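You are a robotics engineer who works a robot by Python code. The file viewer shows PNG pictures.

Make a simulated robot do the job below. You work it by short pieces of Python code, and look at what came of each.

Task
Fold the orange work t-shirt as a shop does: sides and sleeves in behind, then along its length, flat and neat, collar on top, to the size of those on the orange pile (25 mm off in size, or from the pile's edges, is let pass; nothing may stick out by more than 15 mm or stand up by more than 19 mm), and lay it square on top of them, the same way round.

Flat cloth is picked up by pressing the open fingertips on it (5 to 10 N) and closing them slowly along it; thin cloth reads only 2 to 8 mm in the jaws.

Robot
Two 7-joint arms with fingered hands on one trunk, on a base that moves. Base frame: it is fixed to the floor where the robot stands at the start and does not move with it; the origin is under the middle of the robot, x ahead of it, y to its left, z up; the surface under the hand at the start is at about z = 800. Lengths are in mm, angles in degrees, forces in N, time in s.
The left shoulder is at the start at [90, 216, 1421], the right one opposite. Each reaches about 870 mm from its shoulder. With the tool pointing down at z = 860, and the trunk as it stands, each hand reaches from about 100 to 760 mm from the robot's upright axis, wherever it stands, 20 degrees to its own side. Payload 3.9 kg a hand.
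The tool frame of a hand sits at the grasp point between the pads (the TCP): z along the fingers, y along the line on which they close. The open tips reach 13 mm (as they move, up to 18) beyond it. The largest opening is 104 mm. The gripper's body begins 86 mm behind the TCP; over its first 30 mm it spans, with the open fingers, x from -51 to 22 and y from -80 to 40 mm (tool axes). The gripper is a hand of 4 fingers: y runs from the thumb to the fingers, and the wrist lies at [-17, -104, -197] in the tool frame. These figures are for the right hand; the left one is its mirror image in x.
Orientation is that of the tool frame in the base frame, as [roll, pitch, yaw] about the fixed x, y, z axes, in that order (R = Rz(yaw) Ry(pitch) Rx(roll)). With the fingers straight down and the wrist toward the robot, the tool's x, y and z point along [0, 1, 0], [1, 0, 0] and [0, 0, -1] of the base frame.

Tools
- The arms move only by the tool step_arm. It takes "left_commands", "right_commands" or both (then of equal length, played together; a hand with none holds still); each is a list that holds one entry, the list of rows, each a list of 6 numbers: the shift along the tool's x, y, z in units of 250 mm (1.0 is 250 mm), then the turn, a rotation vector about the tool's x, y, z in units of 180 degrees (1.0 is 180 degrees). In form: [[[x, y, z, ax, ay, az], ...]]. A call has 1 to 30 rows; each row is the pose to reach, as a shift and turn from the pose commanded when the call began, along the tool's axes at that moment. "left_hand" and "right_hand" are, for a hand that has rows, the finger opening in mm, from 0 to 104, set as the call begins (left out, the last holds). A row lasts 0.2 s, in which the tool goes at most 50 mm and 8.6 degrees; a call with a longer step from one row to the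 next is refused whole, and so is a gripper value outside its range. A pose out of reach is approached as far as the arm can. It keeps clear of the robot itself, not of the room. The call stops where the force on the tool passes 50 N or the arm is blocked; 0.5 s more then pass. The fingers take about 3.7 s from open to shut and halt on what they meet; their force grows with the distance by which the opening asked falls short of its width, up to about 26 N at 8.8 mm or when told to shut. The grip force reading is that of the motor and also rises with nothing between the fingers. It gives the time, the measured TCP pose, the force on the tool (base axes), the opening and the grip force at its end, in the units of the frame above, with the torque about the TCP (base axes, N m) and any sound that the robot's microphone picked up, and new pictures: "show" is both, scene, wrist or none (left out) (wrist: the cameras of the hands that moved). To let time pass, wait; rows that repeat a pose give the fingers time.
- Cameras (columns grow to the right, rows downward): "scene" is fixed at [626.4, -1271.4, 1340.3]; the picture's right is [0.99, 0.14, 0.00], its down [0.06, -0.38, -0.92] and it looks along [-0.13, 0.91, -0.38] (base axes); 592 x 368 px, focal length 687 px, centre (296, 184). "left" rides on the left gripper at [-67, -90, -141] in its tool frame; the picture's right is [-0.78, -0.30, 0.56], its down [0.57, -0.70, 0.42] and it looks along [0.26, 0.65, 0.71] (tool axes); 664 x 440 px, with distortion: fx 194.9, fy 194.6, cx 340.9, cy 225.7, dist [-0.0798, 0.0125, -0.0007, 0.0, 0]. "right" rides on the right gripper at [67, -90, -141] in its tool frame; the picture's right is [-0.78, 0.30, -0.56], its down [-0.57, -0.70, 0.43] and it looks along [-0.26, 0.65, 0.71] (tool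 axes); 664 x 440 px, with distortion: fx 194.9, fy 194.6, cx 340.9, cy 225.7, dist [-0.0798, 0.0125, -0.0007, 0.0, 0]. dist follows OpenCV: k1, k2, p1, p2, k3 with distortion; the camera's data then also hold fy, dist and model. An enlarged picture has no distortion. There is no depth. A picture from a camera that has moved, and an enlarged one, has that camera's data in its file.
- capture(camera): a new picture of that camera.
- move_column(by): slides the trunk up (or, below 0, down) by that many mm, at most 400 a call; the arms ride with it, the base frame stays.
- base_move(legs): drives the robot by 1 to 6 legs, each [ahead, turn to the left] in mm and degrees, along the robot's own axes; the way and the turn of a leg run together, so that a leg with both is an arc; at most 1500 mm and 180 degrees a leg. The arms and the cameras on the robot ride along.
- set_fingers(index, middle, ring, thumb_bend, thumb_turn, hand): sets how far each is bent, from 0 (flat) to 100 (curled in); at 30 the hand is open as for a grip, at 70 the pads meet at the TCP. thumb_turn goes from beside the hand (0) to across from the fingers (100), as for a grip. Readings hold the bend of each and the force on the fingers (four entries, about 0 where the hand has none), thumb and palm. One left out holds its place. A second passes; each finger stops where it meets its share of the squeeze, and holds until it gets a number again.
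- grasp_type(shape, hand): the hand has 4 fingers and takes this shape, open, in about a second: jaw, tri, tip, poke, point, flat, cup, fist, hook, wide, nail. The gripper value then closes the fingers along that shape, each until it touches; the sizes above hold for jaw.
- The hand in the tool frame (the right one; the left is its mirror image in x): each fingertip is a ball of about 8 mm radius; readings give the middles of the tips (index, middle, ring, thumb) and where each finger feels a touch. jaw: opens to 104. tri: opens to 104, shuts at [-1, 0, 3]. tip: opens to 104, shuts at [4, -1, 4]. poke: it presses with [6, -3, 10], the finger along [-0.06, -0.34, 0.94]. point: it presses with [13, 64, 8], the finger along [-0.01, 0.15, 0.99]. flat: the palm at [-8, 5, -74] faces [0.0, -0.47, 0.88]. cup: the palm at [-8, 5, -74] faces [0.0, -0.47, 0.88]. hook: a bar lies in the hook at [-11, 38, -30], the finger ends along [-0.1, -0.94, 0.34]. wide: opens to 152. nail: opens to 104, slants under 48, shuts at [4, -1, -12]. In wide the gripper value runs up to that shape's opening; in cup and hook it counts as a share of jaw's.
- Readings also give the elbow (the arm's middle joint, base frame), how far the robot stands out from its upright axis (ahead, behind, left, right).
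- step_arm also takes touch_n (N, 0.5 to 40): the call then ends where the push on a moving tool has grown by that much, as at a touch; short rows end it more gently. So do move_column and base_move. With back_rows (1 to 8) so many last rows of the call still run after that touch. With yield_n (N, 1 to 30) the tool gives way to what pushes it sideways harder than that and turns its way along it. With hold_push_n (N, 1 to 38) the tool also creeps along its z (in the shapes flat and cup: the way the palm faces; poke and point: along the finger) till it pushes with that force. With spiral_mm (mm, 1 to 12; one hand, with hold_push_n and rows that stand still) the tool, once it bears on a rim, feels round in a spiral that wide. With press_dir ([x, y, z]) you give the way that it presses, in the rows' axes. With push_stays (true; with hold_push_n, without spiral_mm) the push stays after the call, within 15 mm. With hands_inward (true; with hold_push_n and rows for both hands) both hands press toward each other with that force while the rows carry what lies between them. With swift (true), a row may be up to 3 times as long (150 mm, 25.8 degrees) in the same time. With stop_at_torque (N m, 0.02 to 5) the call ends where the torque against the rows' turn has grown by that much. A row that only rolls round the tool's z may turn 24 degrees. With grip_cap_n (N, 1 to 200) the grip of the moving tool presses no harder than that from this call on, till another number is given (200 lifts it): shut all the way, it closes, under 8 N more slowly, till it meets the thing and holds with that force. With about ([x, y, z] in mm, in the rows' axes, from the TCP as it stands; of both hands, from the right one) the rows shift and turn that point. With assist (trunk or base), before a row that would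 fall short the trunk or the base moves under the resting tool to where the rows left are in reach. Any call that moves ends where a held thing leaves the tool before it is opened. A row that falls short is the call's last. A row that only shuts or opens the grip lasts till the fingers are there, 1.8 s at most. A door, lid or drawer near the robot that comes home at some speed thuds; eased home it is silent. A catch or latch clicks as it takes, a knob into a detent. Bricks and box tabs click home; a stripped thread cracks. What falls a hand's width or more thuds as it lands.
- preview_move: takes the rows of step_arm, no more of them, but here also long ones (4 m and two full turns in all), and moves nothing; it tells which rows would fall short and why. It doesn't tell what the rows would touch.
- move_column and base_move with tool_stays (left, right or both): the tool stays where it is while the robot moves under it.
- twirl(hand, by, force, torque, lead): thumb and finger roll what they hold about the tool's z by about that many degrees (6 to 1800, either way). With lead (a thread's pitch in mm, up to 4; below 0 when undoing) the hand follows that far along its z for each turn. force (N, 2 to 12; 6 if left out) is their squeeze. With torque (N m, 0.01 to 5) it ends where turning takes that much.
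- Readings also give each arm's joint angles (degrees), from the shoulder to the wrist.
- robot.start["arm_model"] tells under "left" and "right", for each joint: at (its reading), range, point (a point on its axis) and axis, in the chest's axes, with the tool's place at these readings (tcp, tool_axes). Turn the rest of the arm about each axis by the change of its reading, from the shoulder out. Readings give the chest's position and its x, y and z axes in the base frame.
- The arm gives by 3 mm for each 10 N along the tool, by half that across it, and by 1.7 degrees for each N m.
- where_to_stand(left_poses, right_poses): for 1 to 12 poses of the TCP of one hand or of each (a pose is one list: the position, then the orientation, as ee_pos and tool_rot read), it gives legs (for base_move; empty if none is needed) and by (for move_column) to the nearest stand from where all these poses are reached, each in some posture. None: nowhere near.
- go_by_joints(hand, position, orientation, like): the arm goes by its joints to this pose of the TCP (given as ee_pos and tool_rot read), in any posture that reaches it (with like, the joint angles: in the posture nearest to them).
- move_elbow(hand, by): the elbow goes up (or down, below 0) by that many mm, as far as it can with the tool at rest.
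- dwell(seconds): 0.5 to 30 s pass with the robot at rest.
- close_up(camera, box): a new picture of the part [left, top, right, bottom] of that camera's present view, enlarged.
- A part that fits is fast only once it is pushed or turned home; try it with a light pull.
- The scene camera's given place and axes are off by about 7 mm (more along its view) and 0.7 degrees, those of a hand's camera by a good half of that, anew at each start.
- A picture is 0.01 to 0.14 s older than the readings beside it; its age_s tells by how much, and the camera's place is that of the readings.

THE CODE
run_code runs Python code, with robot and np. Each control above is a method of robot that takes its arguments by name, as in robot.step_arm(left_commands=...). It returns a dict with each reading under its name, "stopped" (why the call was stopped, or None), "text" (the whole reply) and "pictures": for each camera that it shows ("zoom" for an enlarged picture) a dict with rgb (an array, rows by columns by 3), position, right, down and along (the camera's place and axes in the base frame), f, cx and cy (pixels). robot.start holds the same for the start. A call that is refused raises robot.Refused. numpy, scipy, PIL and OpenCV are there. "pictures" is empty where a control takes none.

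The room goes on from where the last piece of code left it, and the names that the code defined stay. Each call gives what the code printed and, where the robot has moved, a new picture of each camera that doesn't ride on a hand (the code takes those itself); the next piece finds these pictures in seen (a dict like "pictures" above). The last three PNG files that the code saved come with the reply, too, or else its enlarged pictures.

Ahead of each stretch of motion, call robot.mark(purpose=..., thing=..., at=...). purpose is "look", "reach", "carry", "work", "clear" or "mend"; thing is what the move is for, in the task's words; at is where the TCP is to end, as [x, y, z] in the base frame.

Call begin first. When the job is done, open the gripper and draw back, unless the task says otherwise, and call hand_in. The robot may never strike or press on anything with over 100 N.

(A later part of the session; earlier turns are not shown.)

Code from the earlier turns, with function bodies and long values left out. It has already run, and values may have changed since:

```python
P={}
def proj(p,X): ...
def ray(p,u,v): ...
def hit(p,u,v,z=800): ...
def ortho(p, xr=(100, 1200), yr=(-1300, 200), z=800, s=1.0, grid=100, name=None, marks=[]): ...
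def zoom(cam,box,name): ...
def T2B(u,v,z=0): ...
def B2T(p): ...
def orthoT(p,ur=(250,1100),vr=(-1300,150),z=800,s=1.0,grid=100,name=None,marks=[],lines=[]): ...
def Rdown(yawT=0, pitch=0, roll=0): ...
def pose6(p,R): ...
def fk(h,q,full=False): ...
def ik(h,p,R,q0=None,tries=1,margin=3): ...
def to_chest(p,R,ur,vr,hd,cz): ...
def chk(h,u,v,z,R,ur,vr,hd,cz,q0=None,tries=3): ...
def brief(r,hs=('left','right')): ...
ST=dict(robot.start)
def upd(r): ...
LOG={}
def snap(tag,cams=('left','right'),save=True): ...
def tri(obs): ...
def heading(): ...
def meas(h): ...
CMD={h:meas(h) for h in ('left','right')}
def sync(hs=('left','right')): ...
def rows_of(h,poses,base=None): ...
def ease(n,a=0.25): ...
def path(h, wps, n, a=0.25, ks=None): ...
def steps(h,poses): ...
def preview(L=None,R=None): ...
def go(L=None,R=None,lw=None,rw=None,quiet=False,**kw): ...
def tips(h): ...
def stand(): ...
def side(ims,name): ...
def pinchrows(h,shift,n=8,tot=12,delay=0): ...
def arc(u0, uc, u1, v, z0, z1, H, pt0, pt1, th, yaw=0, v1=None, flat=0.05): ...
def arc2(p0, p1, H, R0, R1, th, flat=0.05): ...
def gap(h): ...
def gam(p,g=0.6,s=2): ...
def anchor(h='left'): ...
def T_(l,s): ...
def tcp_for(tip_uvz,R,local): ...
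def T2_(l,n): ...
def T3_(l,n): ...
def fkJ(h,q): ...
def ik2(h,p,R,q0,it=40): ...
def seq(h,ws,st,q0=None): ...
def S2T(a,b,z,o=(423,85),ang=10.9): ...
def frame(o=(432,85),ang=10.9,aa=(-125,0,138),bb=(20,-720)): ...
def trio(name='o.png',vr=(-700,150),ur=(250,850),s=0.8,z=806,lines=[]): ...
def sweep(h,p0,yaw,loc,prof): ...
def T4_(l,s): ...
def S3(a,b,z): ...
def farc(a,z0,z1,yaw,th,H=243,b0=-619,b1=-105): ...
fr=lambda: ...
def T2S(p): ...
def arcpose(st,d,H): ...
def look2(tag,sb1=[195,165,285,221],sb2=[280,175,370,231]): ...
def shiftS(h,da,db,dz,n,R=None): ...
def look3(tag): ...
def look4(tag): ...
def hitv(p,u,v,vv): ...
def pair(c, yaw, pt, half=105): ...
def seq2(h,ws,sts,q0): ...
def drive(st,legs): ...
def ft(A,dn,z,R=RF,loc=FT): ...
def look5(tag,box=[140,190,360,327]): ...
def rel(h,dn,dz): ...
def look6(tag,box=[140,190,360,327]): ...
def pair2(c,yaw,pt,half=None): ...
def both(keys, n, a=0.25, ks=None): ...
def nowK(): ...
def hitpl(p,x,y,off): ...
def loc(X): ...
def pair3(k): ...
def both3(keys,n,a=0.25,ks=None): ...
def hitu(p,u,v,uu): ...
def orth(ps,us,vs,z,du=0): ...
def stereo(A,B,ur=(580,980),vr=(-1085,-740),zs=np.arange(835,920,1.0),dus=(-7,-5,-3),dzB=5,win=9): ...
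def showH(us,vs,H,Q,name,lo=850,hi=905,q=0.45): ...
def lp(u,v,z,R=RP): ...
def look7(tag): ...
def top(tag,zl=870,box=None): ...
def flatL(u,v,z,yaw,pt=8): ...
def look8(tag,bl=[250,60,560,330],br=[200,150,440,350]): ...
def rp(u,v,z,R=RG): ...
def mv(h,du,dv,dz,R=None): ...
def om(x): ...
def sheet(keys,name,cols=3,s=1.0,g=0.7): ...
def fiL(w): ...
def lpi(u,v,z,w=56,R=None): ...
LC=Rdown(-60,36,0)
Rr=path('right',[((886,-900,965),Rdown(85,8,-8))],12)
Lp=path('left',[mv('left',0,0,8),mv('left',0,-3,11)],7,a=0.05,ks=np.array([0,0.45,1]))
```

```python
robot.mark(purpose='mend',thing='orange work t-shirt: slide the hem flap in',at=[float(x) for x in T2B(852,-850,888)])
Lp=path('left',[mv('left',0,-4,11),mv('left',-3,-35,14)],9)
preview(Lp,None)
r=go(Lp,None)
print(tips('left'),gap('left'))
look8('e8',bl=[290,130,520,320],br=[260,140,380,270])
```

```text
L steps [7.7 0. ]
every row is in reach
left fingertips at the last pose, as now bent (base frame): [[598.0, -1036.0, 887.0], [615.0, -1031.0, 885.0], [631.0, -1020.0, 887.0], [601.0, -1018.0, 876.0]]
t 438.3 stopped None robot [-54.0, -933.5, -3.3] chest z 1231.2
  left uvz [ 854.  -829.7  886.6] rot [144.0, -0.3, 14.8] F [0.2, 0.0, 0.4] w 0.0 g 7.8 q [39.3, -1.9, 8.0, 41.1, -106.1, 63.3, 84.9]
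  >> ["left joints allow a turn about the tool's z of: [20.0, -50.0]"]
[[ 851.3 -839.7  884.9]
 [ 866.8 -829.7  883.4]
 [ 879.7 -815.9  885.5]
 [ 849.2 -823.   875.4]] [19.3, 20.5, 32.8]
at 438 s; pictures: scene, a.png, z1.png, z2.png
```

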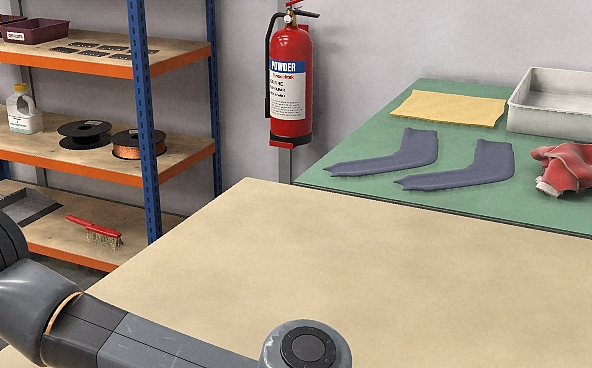

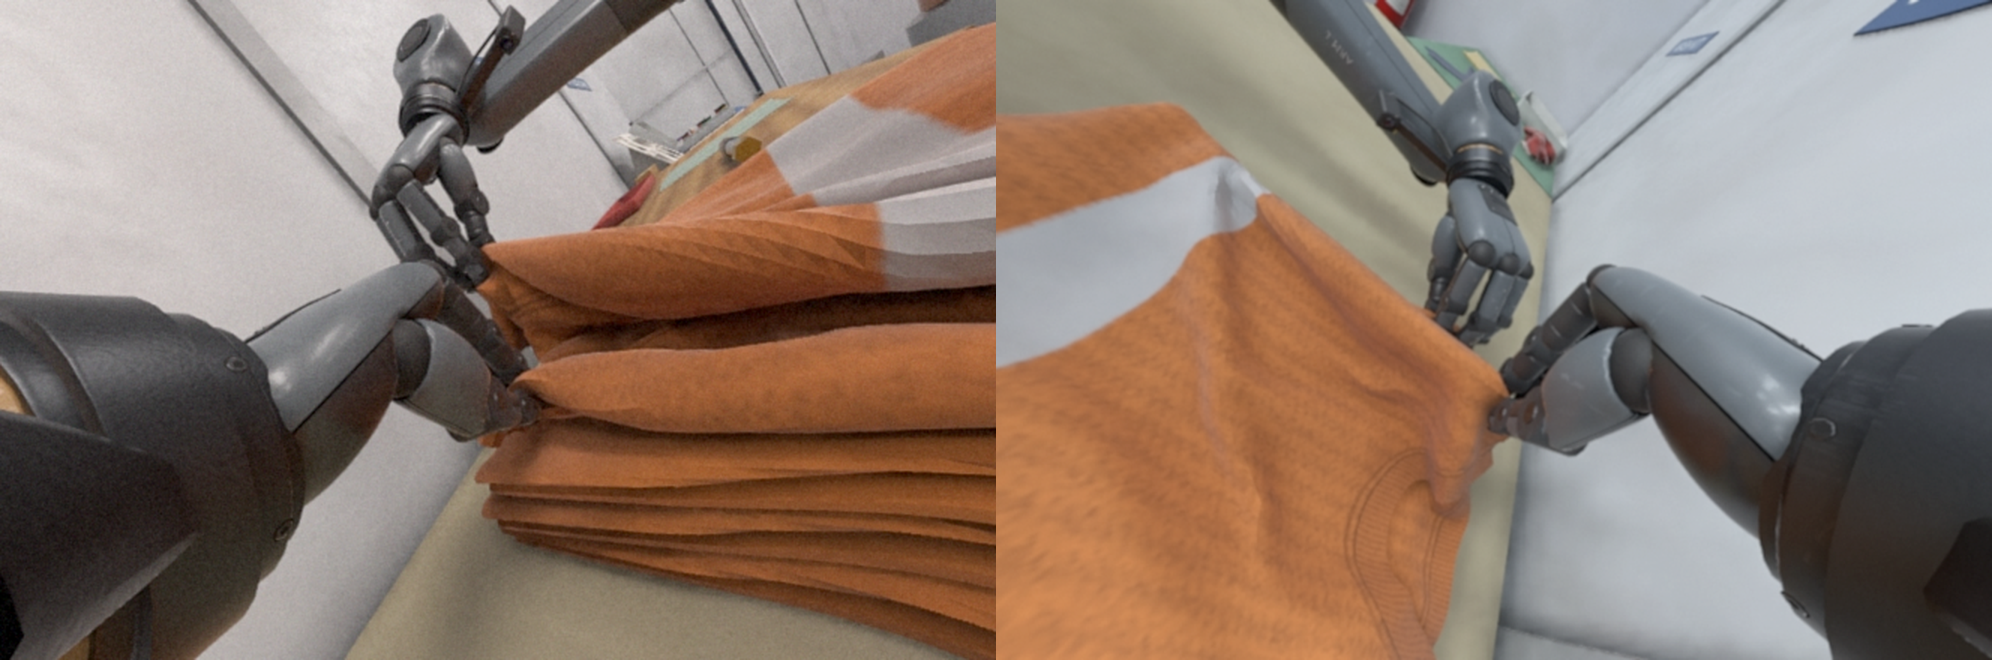

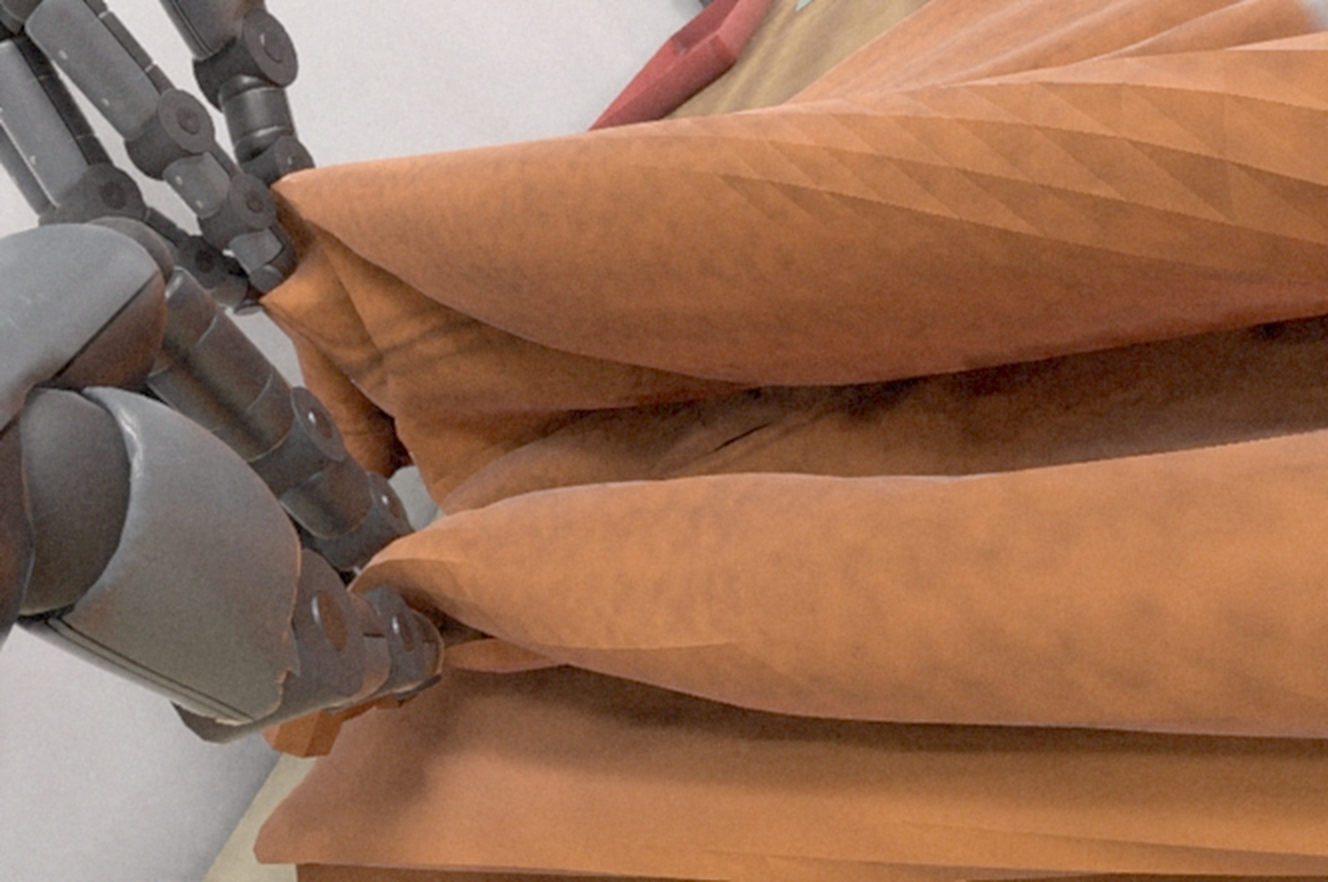

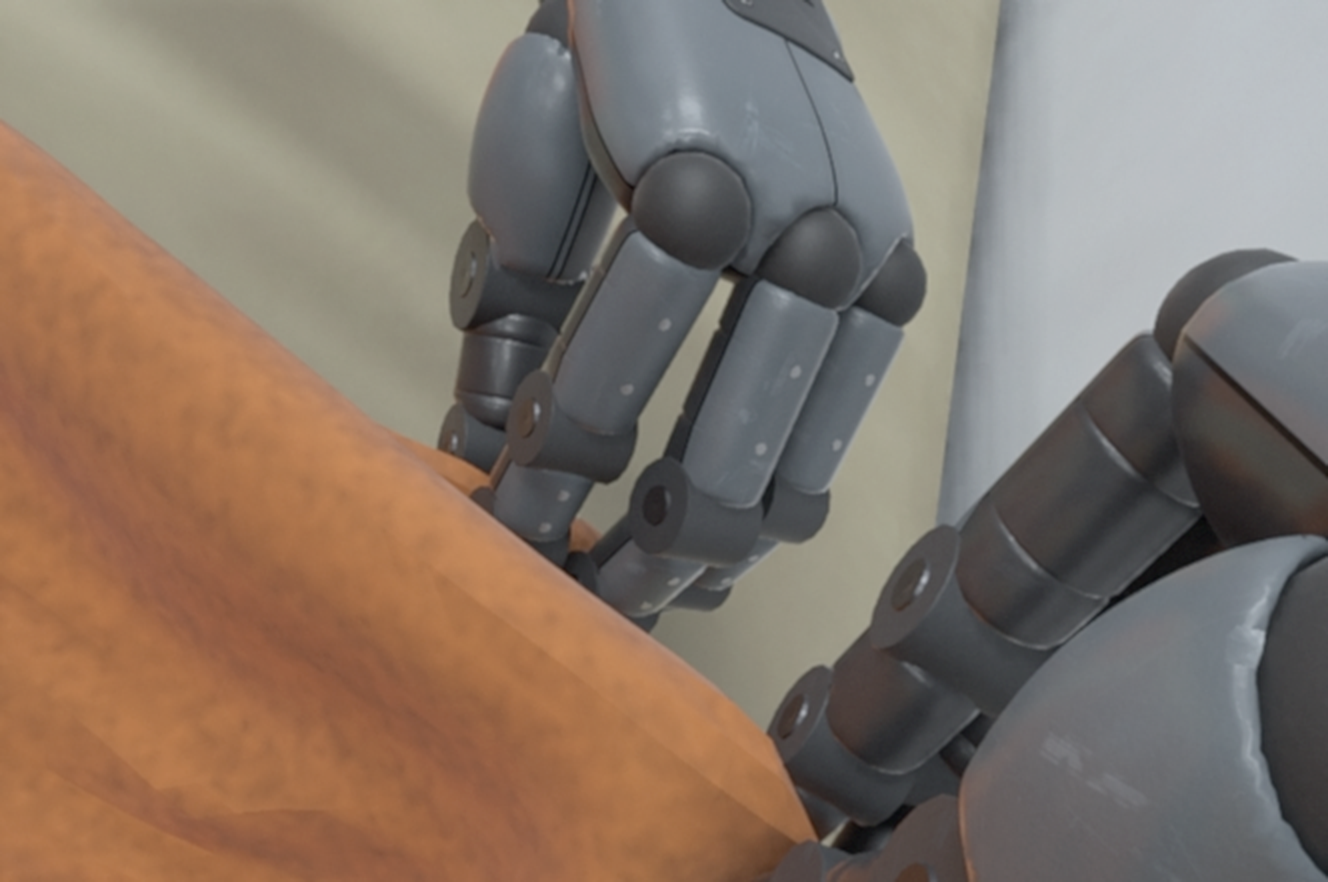

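```python
p=LOG['e8_l']; print(B2T(p['position']).round())
print('edge',[B2T(hit(p,x/2,y/2,857)).round()[:2] for x,y in [(600,668),(800,712),(1100,730),(1320,738)]])
print('edge raw',[B2T(hit(LOG['e8_left'],x/1.5,y/1.5,857)).round()[:2] for x,y in [(700,432),(850,432),(990,429)]])
print('pile',[B2T(hit(p,x/2,y/2,850)).round()[:2] for x,y in [(260,860),(800,872)]])
print('seam',[B2T(hit(p,x/2,y/2,870)).round()[:2] for x,y in [(660,470),(760,425),(860,395)]])
p=LOG['e7_l']; print('seam before',[B2T(hit(p,x/2,y/2,870)).round()[:2] for x,y in [(560,590),(720,505),(940,375),(1150,250)]])
LOG['e8_l2']=zoom('left',[360,190,460,260],'z1.png'); gam(LOG['e8_l2'],0.45,2).save('z1.png')
```

```text
[ 716. -729.  946.]
edge [array([ 811., -831.]), array([ 772., -815.]), array([ 739., -808.]), array([ 724., -805.])]
edge raw [array([ 757., -811.]), array([ 718., -804.]), array([ 697., -802.])]
pile [array([ 900., -795.]), array([ 774., -795.])]
seam [array([ 800., -871.]), array([ 779., -874.]), array([ 761., -872.])]
seam before [array([ 875., -847.]), array([ 833., -853.]), array([ 788., -866.]), array([ 754., -876.])]
at 438 s; pictures: z1.png
```

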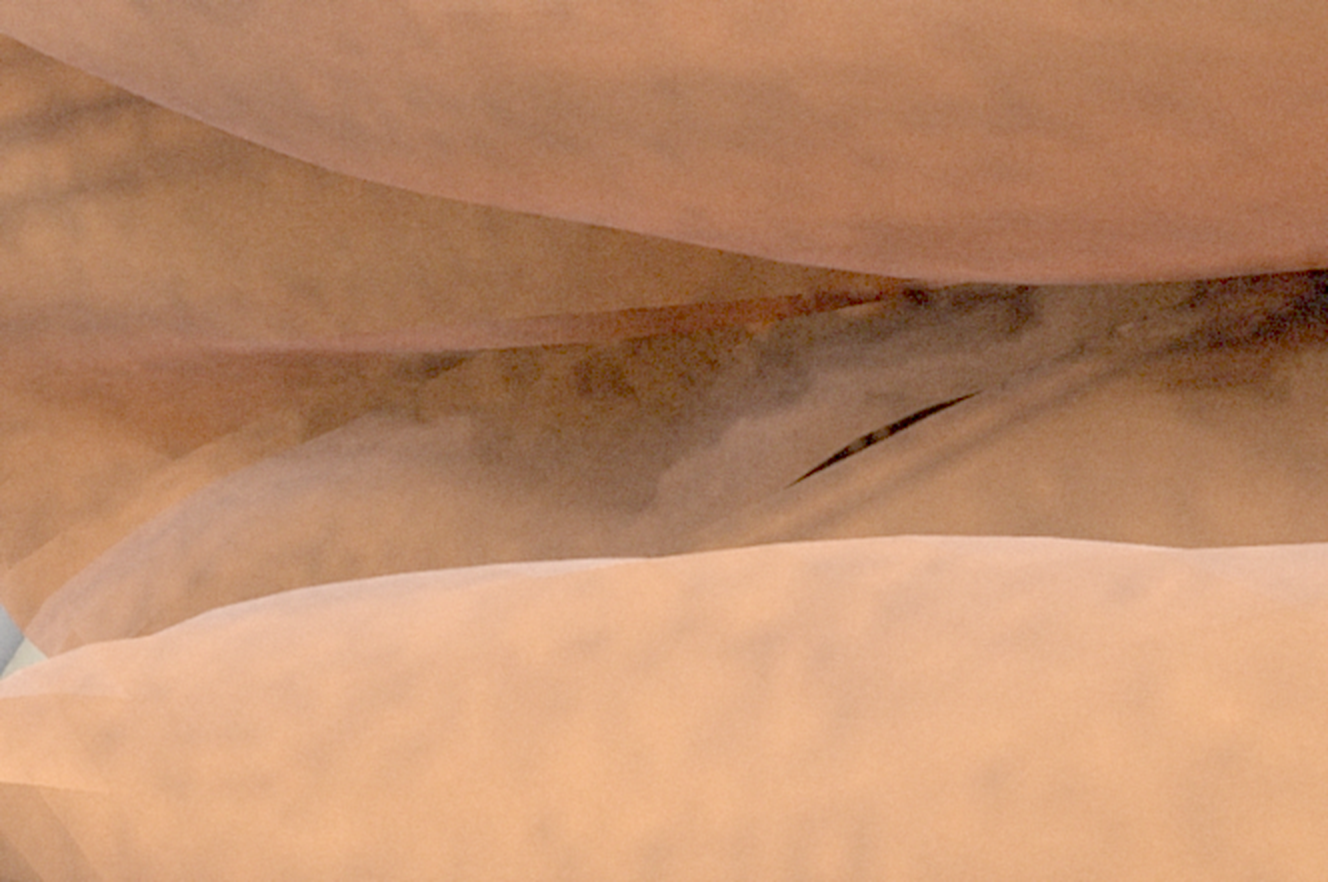

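```python
Rr=path('right',[((868,-895,1003),Rdown(85,10,-8))],8)
Rr+= [Rr[-1]]*4
Lp=[CMD['left']]*4+path('left',[mv('left',-3,-22,-2)],8)
preview(Lp,Rr)
r=go(Lp,Rr)
print(tips('left'),gap('left'),gap('right'))
look8('e9',bl=[290,130,560,340],br=[260,140,380,270])
p=LOG['e9_l']; print(B2T(p['position']).round())
```

```text
L steps [3.7 0. ]
R steps [7.1 0.3]
every row is in reach
left fingertips at the last pose, as now bent (base frame): [[589.0, -1056.0, 884.0], [607.0, -1051.0, 883.0], [622.0, -1041.0, 885.0], [592.0, -1039.0, 874.0]]
right fingertips at the last pose, as now bent (base frame): [[594.0, -1087.0, 999.0], [611.0, -1093.0, 1000.0], [626.0, -1102.0, 1007.0], [596.0, -1104.0, 998.0]]
t 441.3 stopped None robot [-54.0, -933.5, -3.3] chest z 1231.4
  left uvz [ 851.4 -852.   884.7] rot [144.0, -0.3, 14.8] F [0.5, 0.1, 0.8] w 0.0 g 9.8 q [38.4, -0.7, -0.5, 42.0, -99.8, 58.9, 86.2]
  right uvz [ 868.  -894.5 1003.2] rot [170.3, 7.8, 158.1] F [0.1, 0.1, -0.6] w 0.0 g 16.4 q [43.7, 32.2, -13.7, 66.3, -103.7, 75.0, 116.0]
  >> ["left joints allow a turn about the tool's z of: [30.0, -50.0]", "right joints allow a turn about the tool's z of: [60.0, -70.0]"]
[[ 847.9 -860.4  882.7]
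 [ 864.3 -852.   881.5]
 [ 877.1 -838.2  883.6]
 [ 846.7 -845.3  873.5]] [17.7, 20.5, 32.8] [17.8, 19.8, 32.0]
[ 713. -751.  945.]
at 441 s; pictures: scene, a.png, z1.png, z2.png
```

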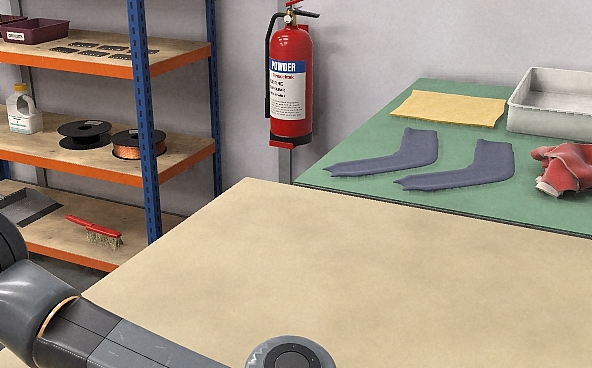

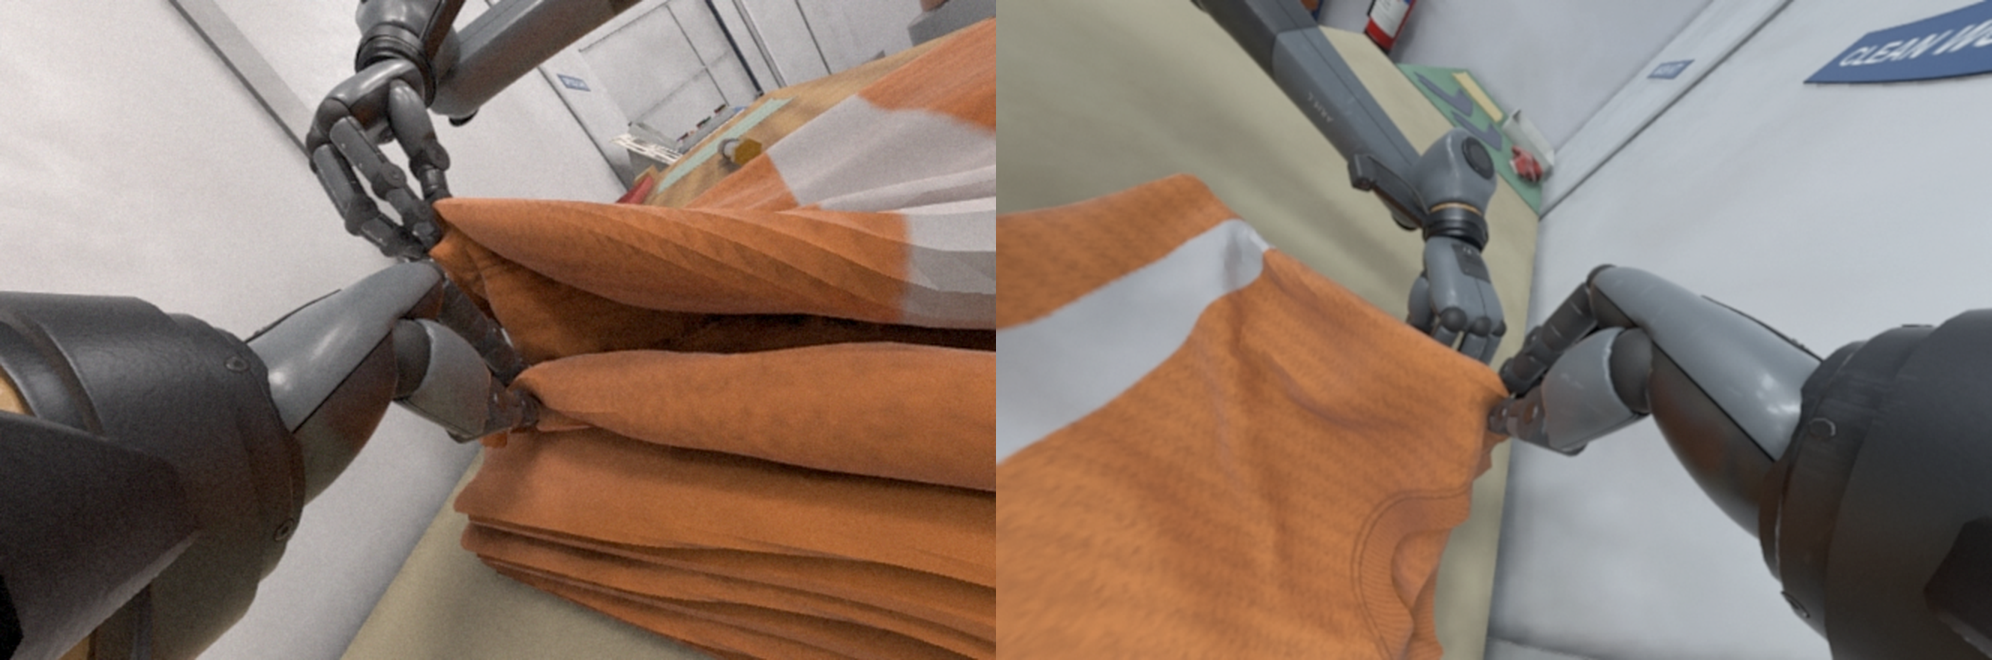

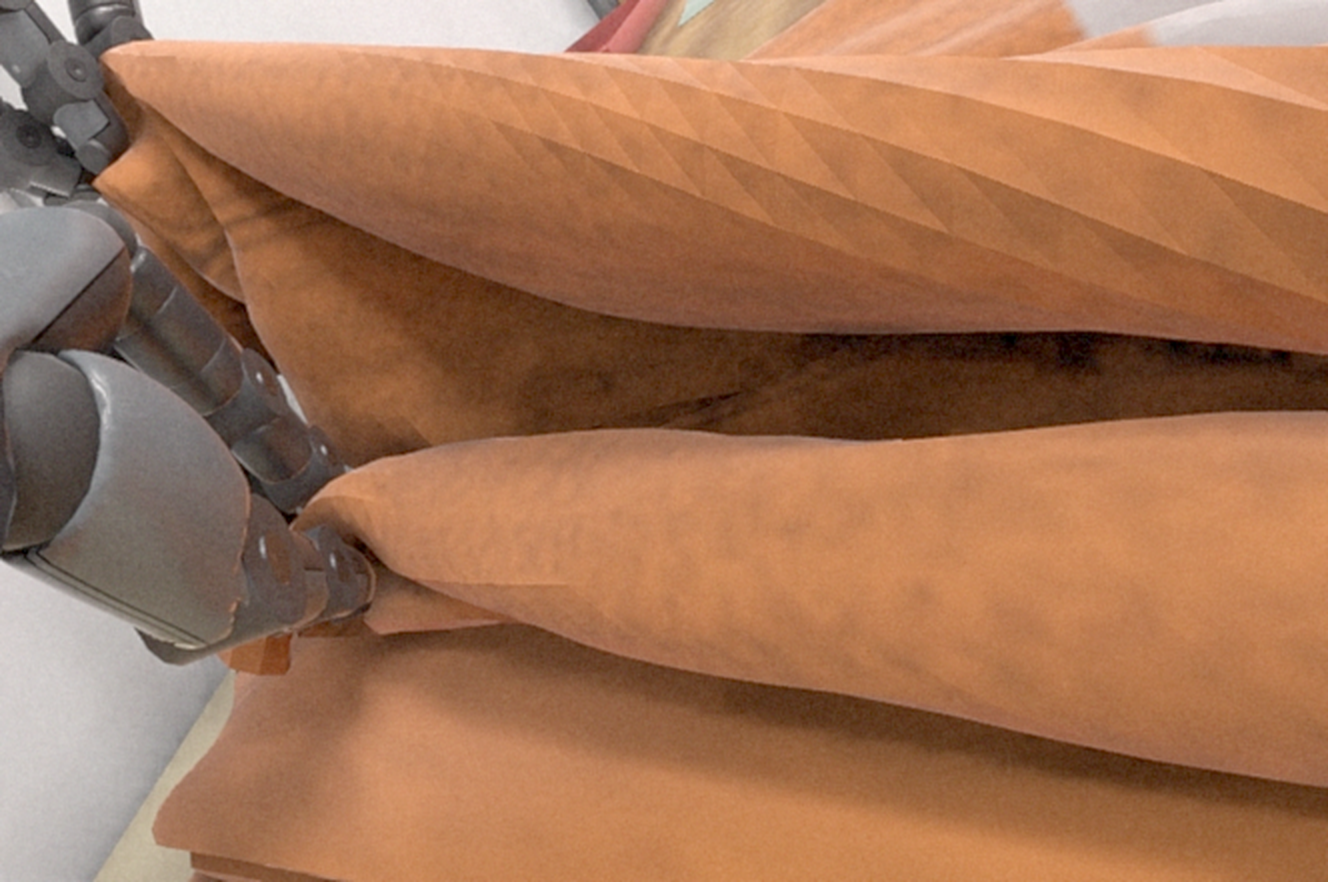

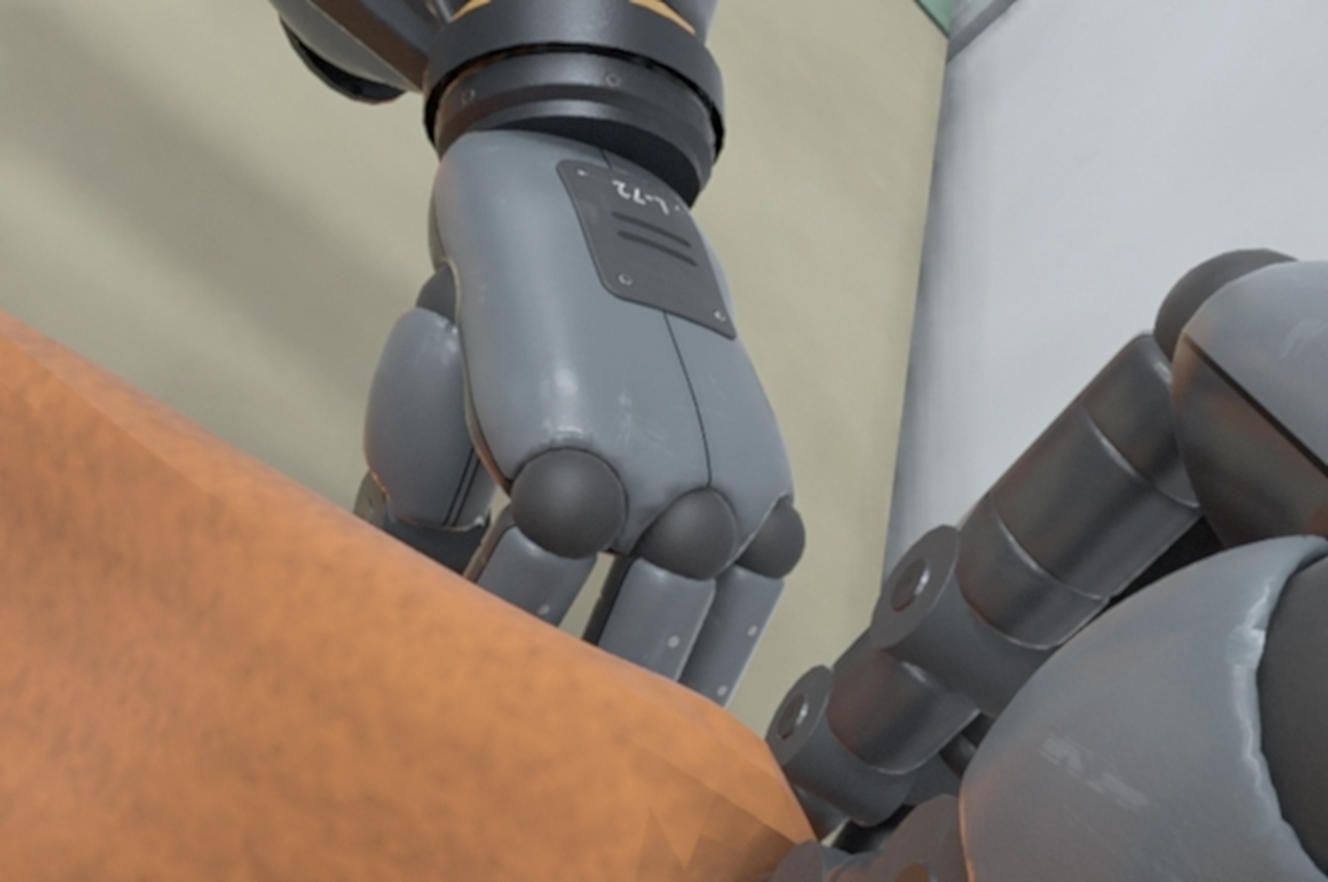

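```python
p=LOG['e9_l']
print('edge',[B2T(hit(p,x/2,y/2,857)).round()[:2] for x,y in [(380,633),(520,622),(700,675),(900,707),(1100,750),(1320,785)]])
for z in (865,872): print('seam',z,[B2T(hit(p,x/2,y/2,z)).round()[:2] for x,y in [(660,425),(760,392),(860,345)]])
LOG['e9_l2']=zoom('left',[360,195,500,265],'z1.png'); gam(LOG['e9_l2'],0.4,2).save('z1.png')
LOG['e9_l3']=zoom('left',[480,120,664,400],'z2.png'); gam(LOG['e9_l3'],0.6,2).save('z2.png')
```

```text
edge [array([ 843., -846.]), array([ 802., -843.]), array([ 766., -828.]), array([ 742., -821.]), array([ 726., -816.]), array([ 714., -812.])]
seam 865 [array([ 775., -885.]), array([ 756., -885.]), array([ 739., -890.])]
seam 872 [array([ 770., -873.]), array([ 752., -873.]), array([ 737., -878.])]
at 441 s; pictures: z1.png, z2.png
```

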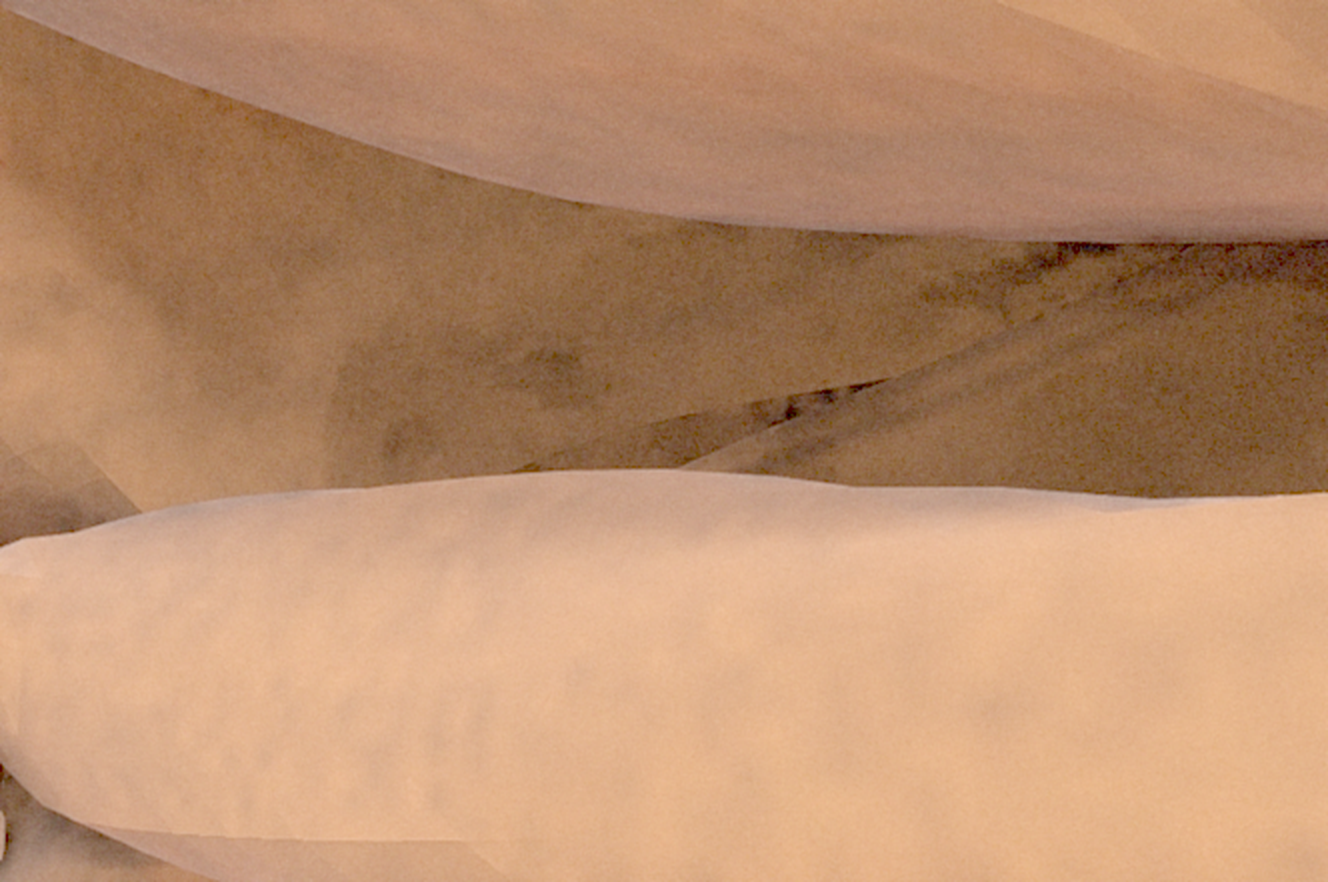

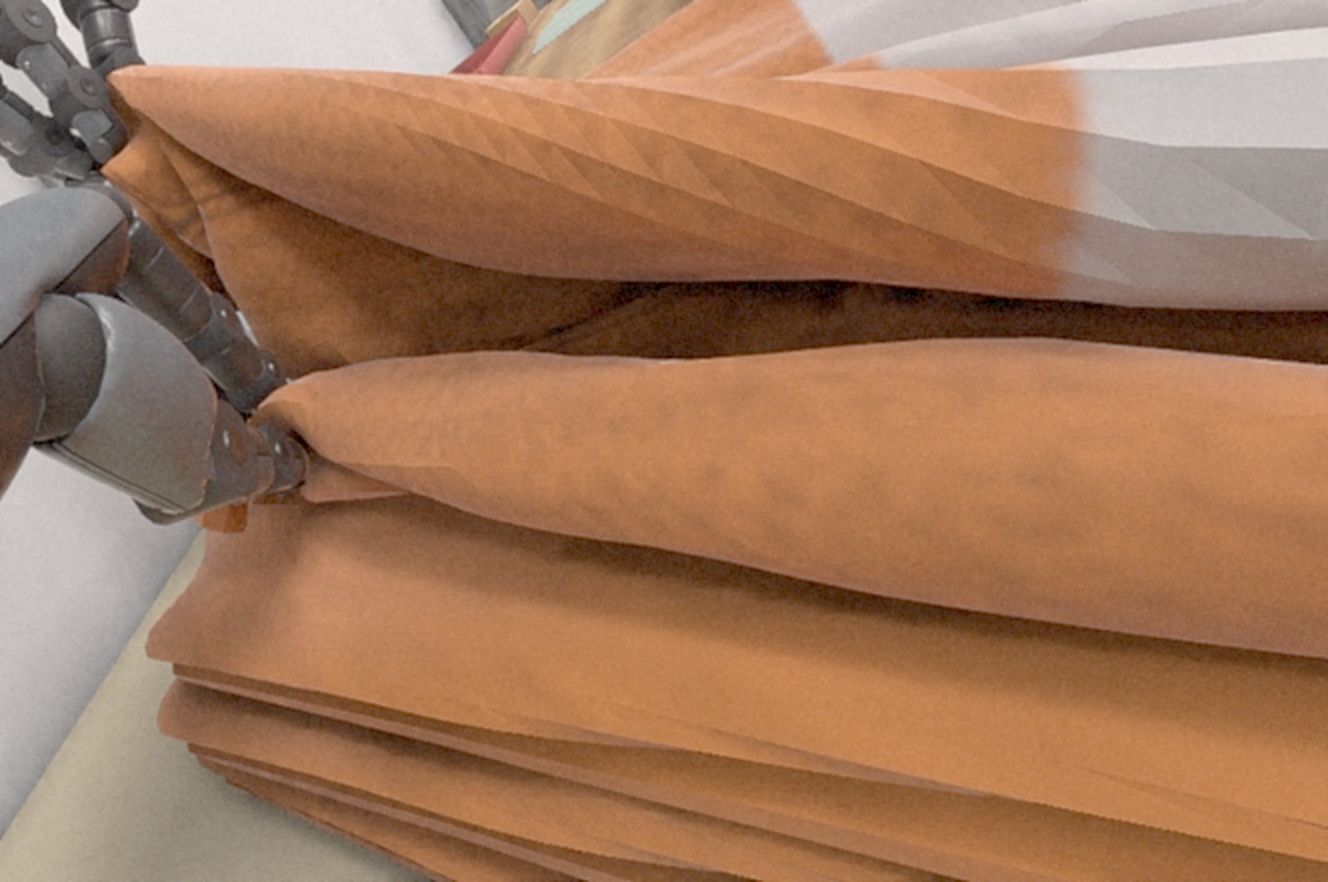

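```python
Lp=path('left',[mv('left',0,-5,0),mv('left',0,-4,4)],5,a=0.1)
r=go(Lp,None,lw=34)
Lp=path('left',[((852,-835,898),LC),((848,-775,915),Rdown(-52,26,0))],10)
preview(Lp,None)
r=go(Lp,None)
print(tips('left'),gap('right'))
look8('f0',bl=[290,130,560,340],br=[260,140,380,270])
p=LOG['f0_l']; print(B2T(p['position']).round())
```

```text
t 442.8 stopped None robot [-54.0, -933.5, -3.3] chest z 1231.4
  left uvz [ 851.1 -856.1  889.2] rot [144.0, -0.3, 14.8] F [0.7, -0.2, 0.1] w 34.2 g 0.1 q [38.2, -0.9, -1.0, 43.2, -100.1, 58.7, 87.4]
  >> ["left joints allow a turn about the tool's z of: [30.0, -50.0]"]
L steps [12.   2.2]
every row is in reach
left fingertips at the last pose, as now bent (base frame): [[613.0, -998.0, 923.0], [631.0, -990.0, 923.0], [649.0, -980.0, 925.0], [603.0, -952.0, 901.0]]
t 445.2 stopped None robot [-54.0, -933.5, -3.3] chest z 1231.6
  left uvz [ 848.2 -774.6  914.7] rot [153.9, -0.3, 22.8] F [0.3, 0.0, 0.1] w 34.2 g 0.0 q [36.1, 14.1, -12.2, 57.6, -101.5, 55.8, 109.6]
  >> ["left joints allow a turn about the tool's z of: [50.0, -50.0]"]
[[ 856.6 -799.2  921.3]
 [ 871.4 -786.8  922.3]
 [ 886.8 -772.1  924.6]
 [ 835.2 -757.1  900.7]] [17.8, 19.8, 32.0]
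[ 705. -703. 1000.]
at 445 s; pictures: scene, a.png, z1.png, z2.png
```

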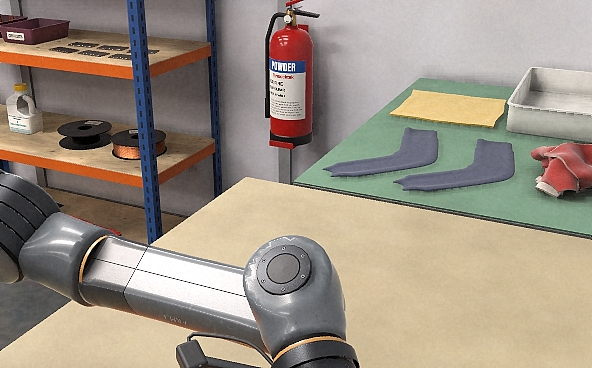

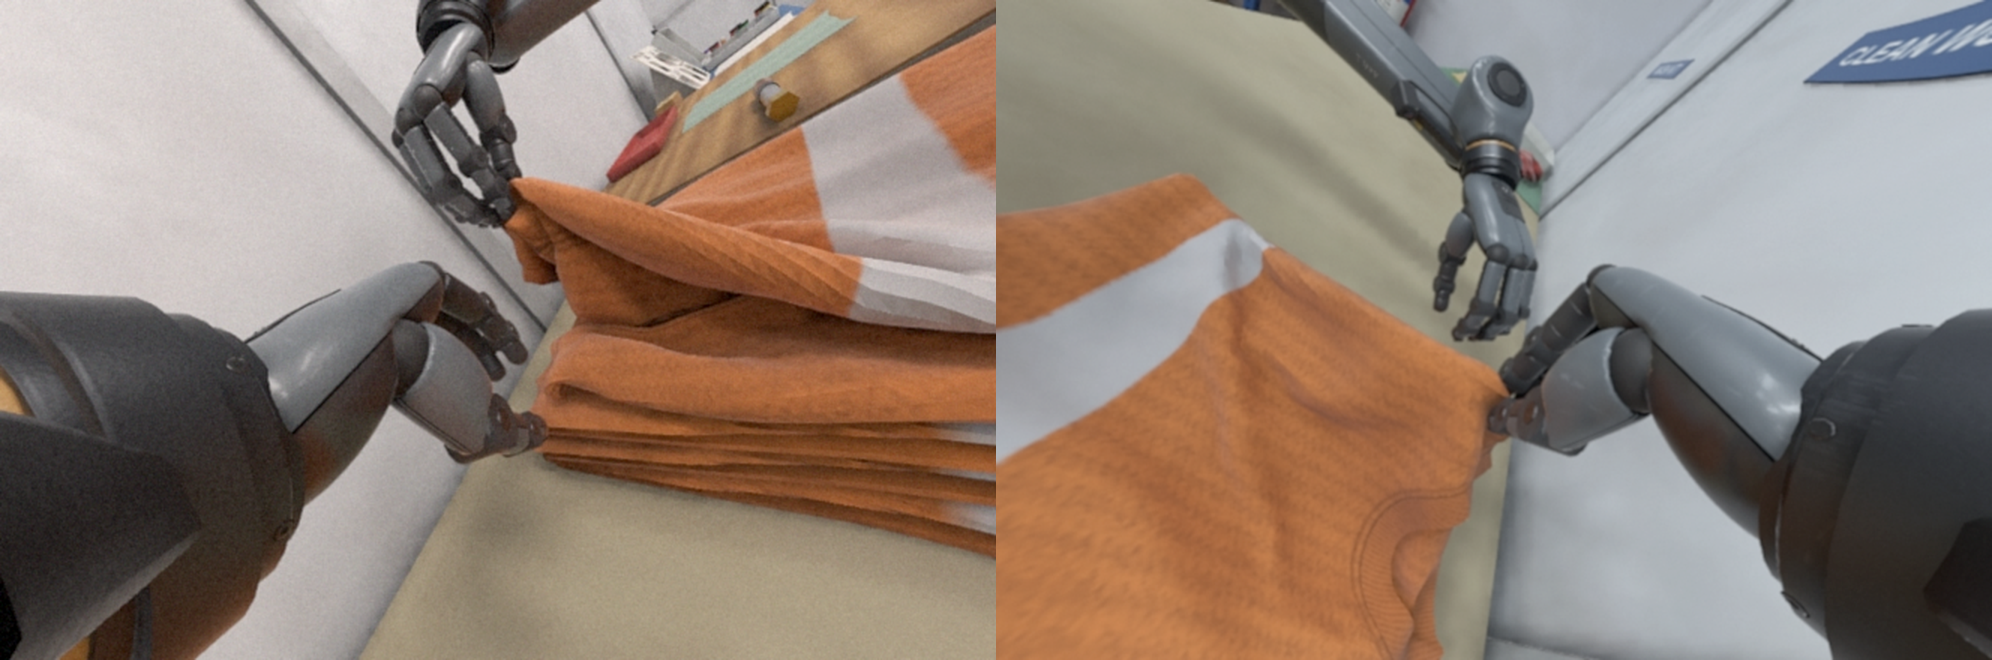

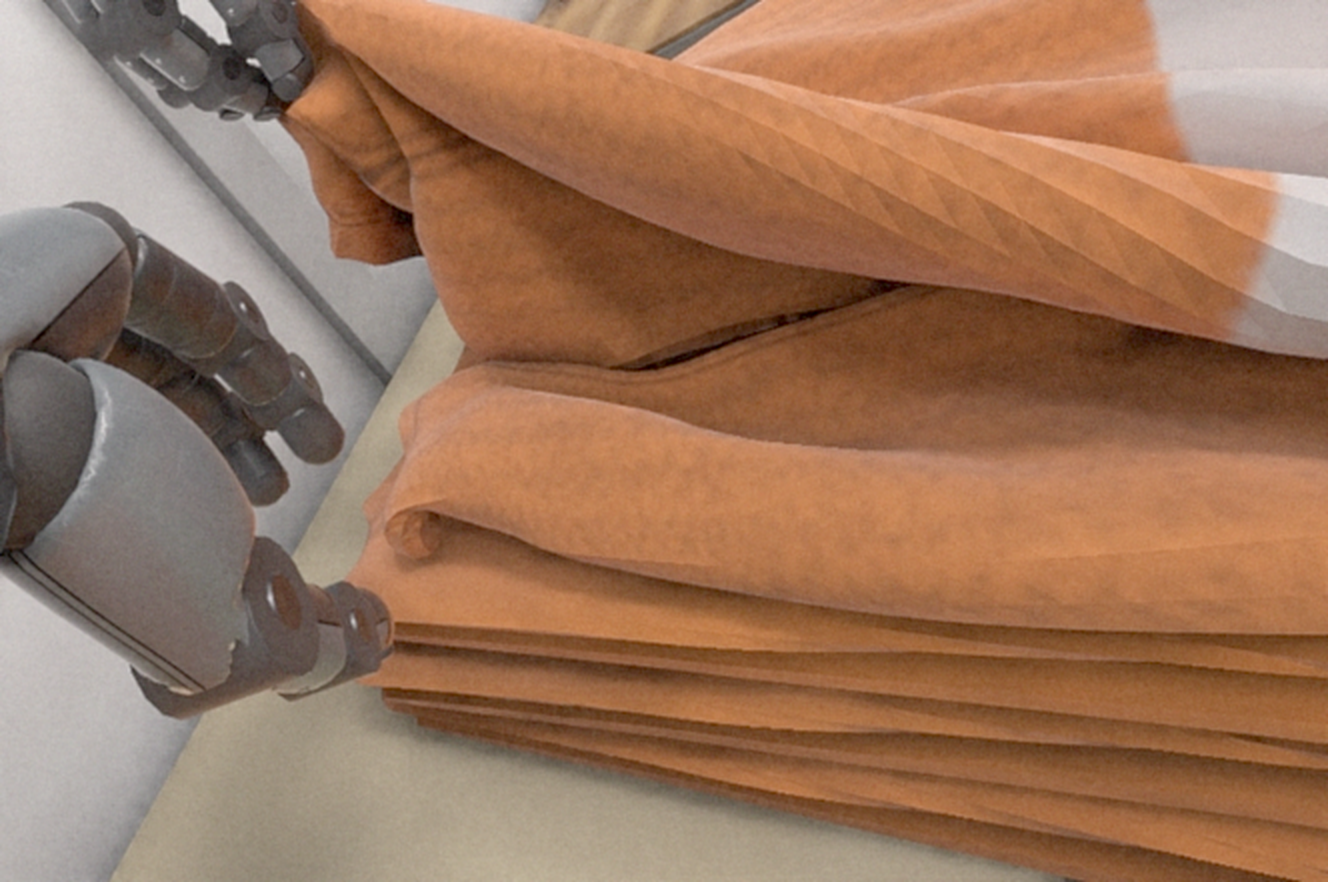

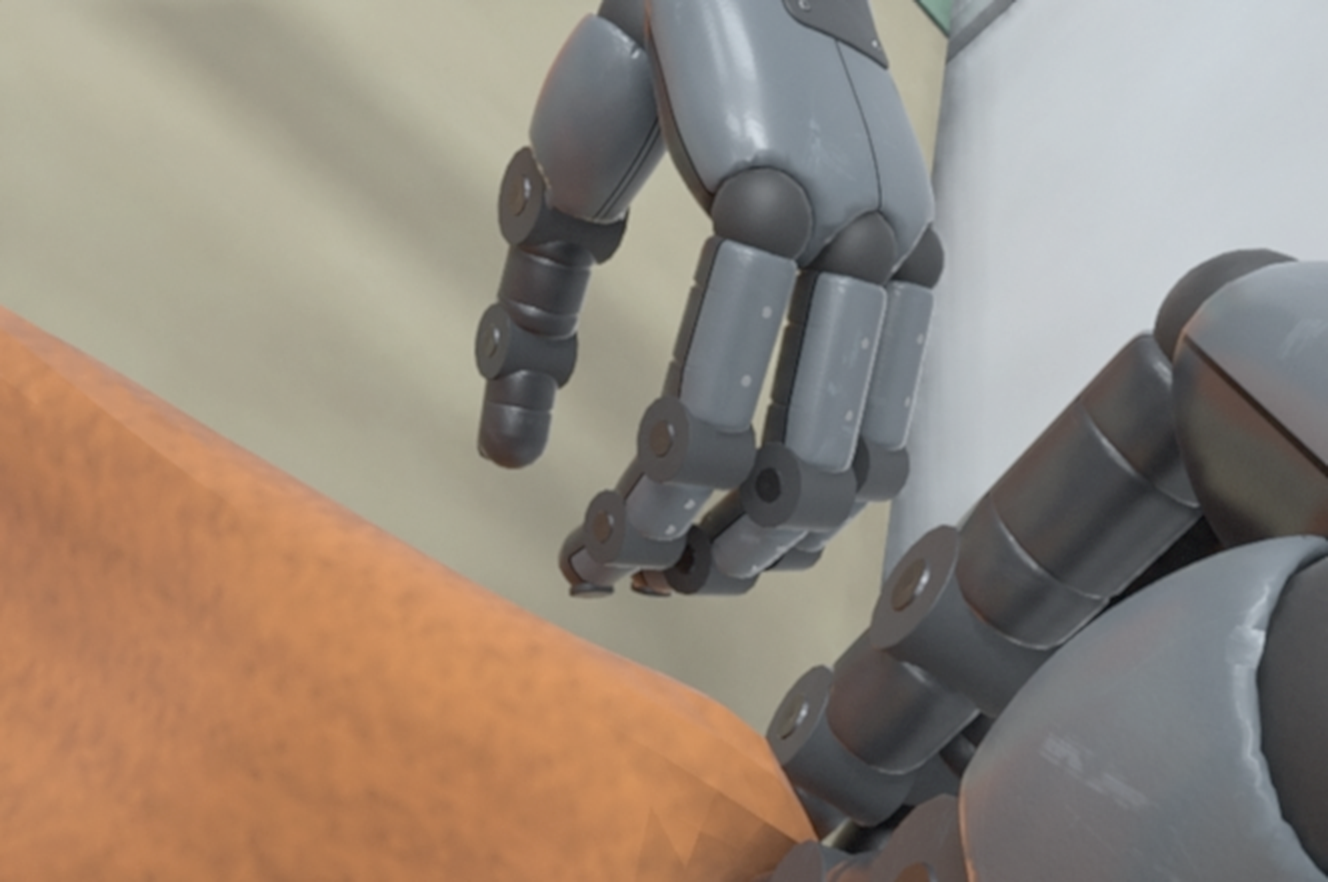

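```python
p=LOG['f0_l']
print('edge',[B2T(hit(p,x/2,y/2,858)).round()[:2] for x,y in [(415,560),(470,522),(560,555),(700,587),(900,617),(1100,632),(1320,635)]])
print('edge raw',[B2T(hit(LOG['f0_left'],x/1.5,y/1.5,858)).round()[:2] for x,y in [(900,422),(990,420)]])
print('pile',[B2T(hit(p,x/2,y/2,850)).round()[:2] for x,y in [(395,623),(640,640),(860,652),(1320,672)]])
print('seam',[B2T(hit(p,x/2,y/2,870)).round()[:2] for x,y in [(480,365),(640,372),(780,330),(900,290)]])
for vv in (-820,-835,-850): print('ridge',vv,[hitv(p,x/2,y/2,vv) for x,y in [(500,385),(640,408),(760,440),(950,452),(1250,452)]])
LOG['f0_l2']=zoom('left',[340,195,460,300],'z1.png'); gam(LOG['f0_l2'],0.55,2).save('z1.png')
orthoT(P['left'],ur=(600,980),vr=(-1000,-740),z=865,s=3,grid=20,name='o.png')
```

```text
edge [array([ 871., -811.]), array([ 855., -825.]), array([ 819., -812.]), array([ 781., -802.]), array([ 746., -797.]), array([ 721., -796.]), array([ 701., -797.])]
edge raw [array([ 695., -797.]), array([ 678., -799.])]
pile [array([ 877., -792.]), array([ 797., -793.]), array([ 754., -794.]), array([ 701., -796.])]
seam [array([ 870., -890.]), array([ 803., -867.]), array([ 768., -872.]), array([ 744., -876.])]
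ridge -820 [array([ 807., -820.,  912.]), array([ 780., -820.,  898.]), array([ 762., -820.,  884.]), array([ 734., -820.,  875.]), array([ 702., -820.,  869.])]
ridge -835 [array([ 820., -835.,  901.]), array([ 790., -835.,  884.]), array([ 769., -835.,  869.]), array([ 738., -835.,  859.]), array([ 701., -835.,  852.])]
ridge -850 [array([ 833., -850.,  889.]), array([ 799., -850.,  871.]), array([ 776., -850.,  854.]), array([ 742., -850.,  843.]), array([ 701., -850.,  835.])]
at 445 s; pictures: z1.png, o.png
```

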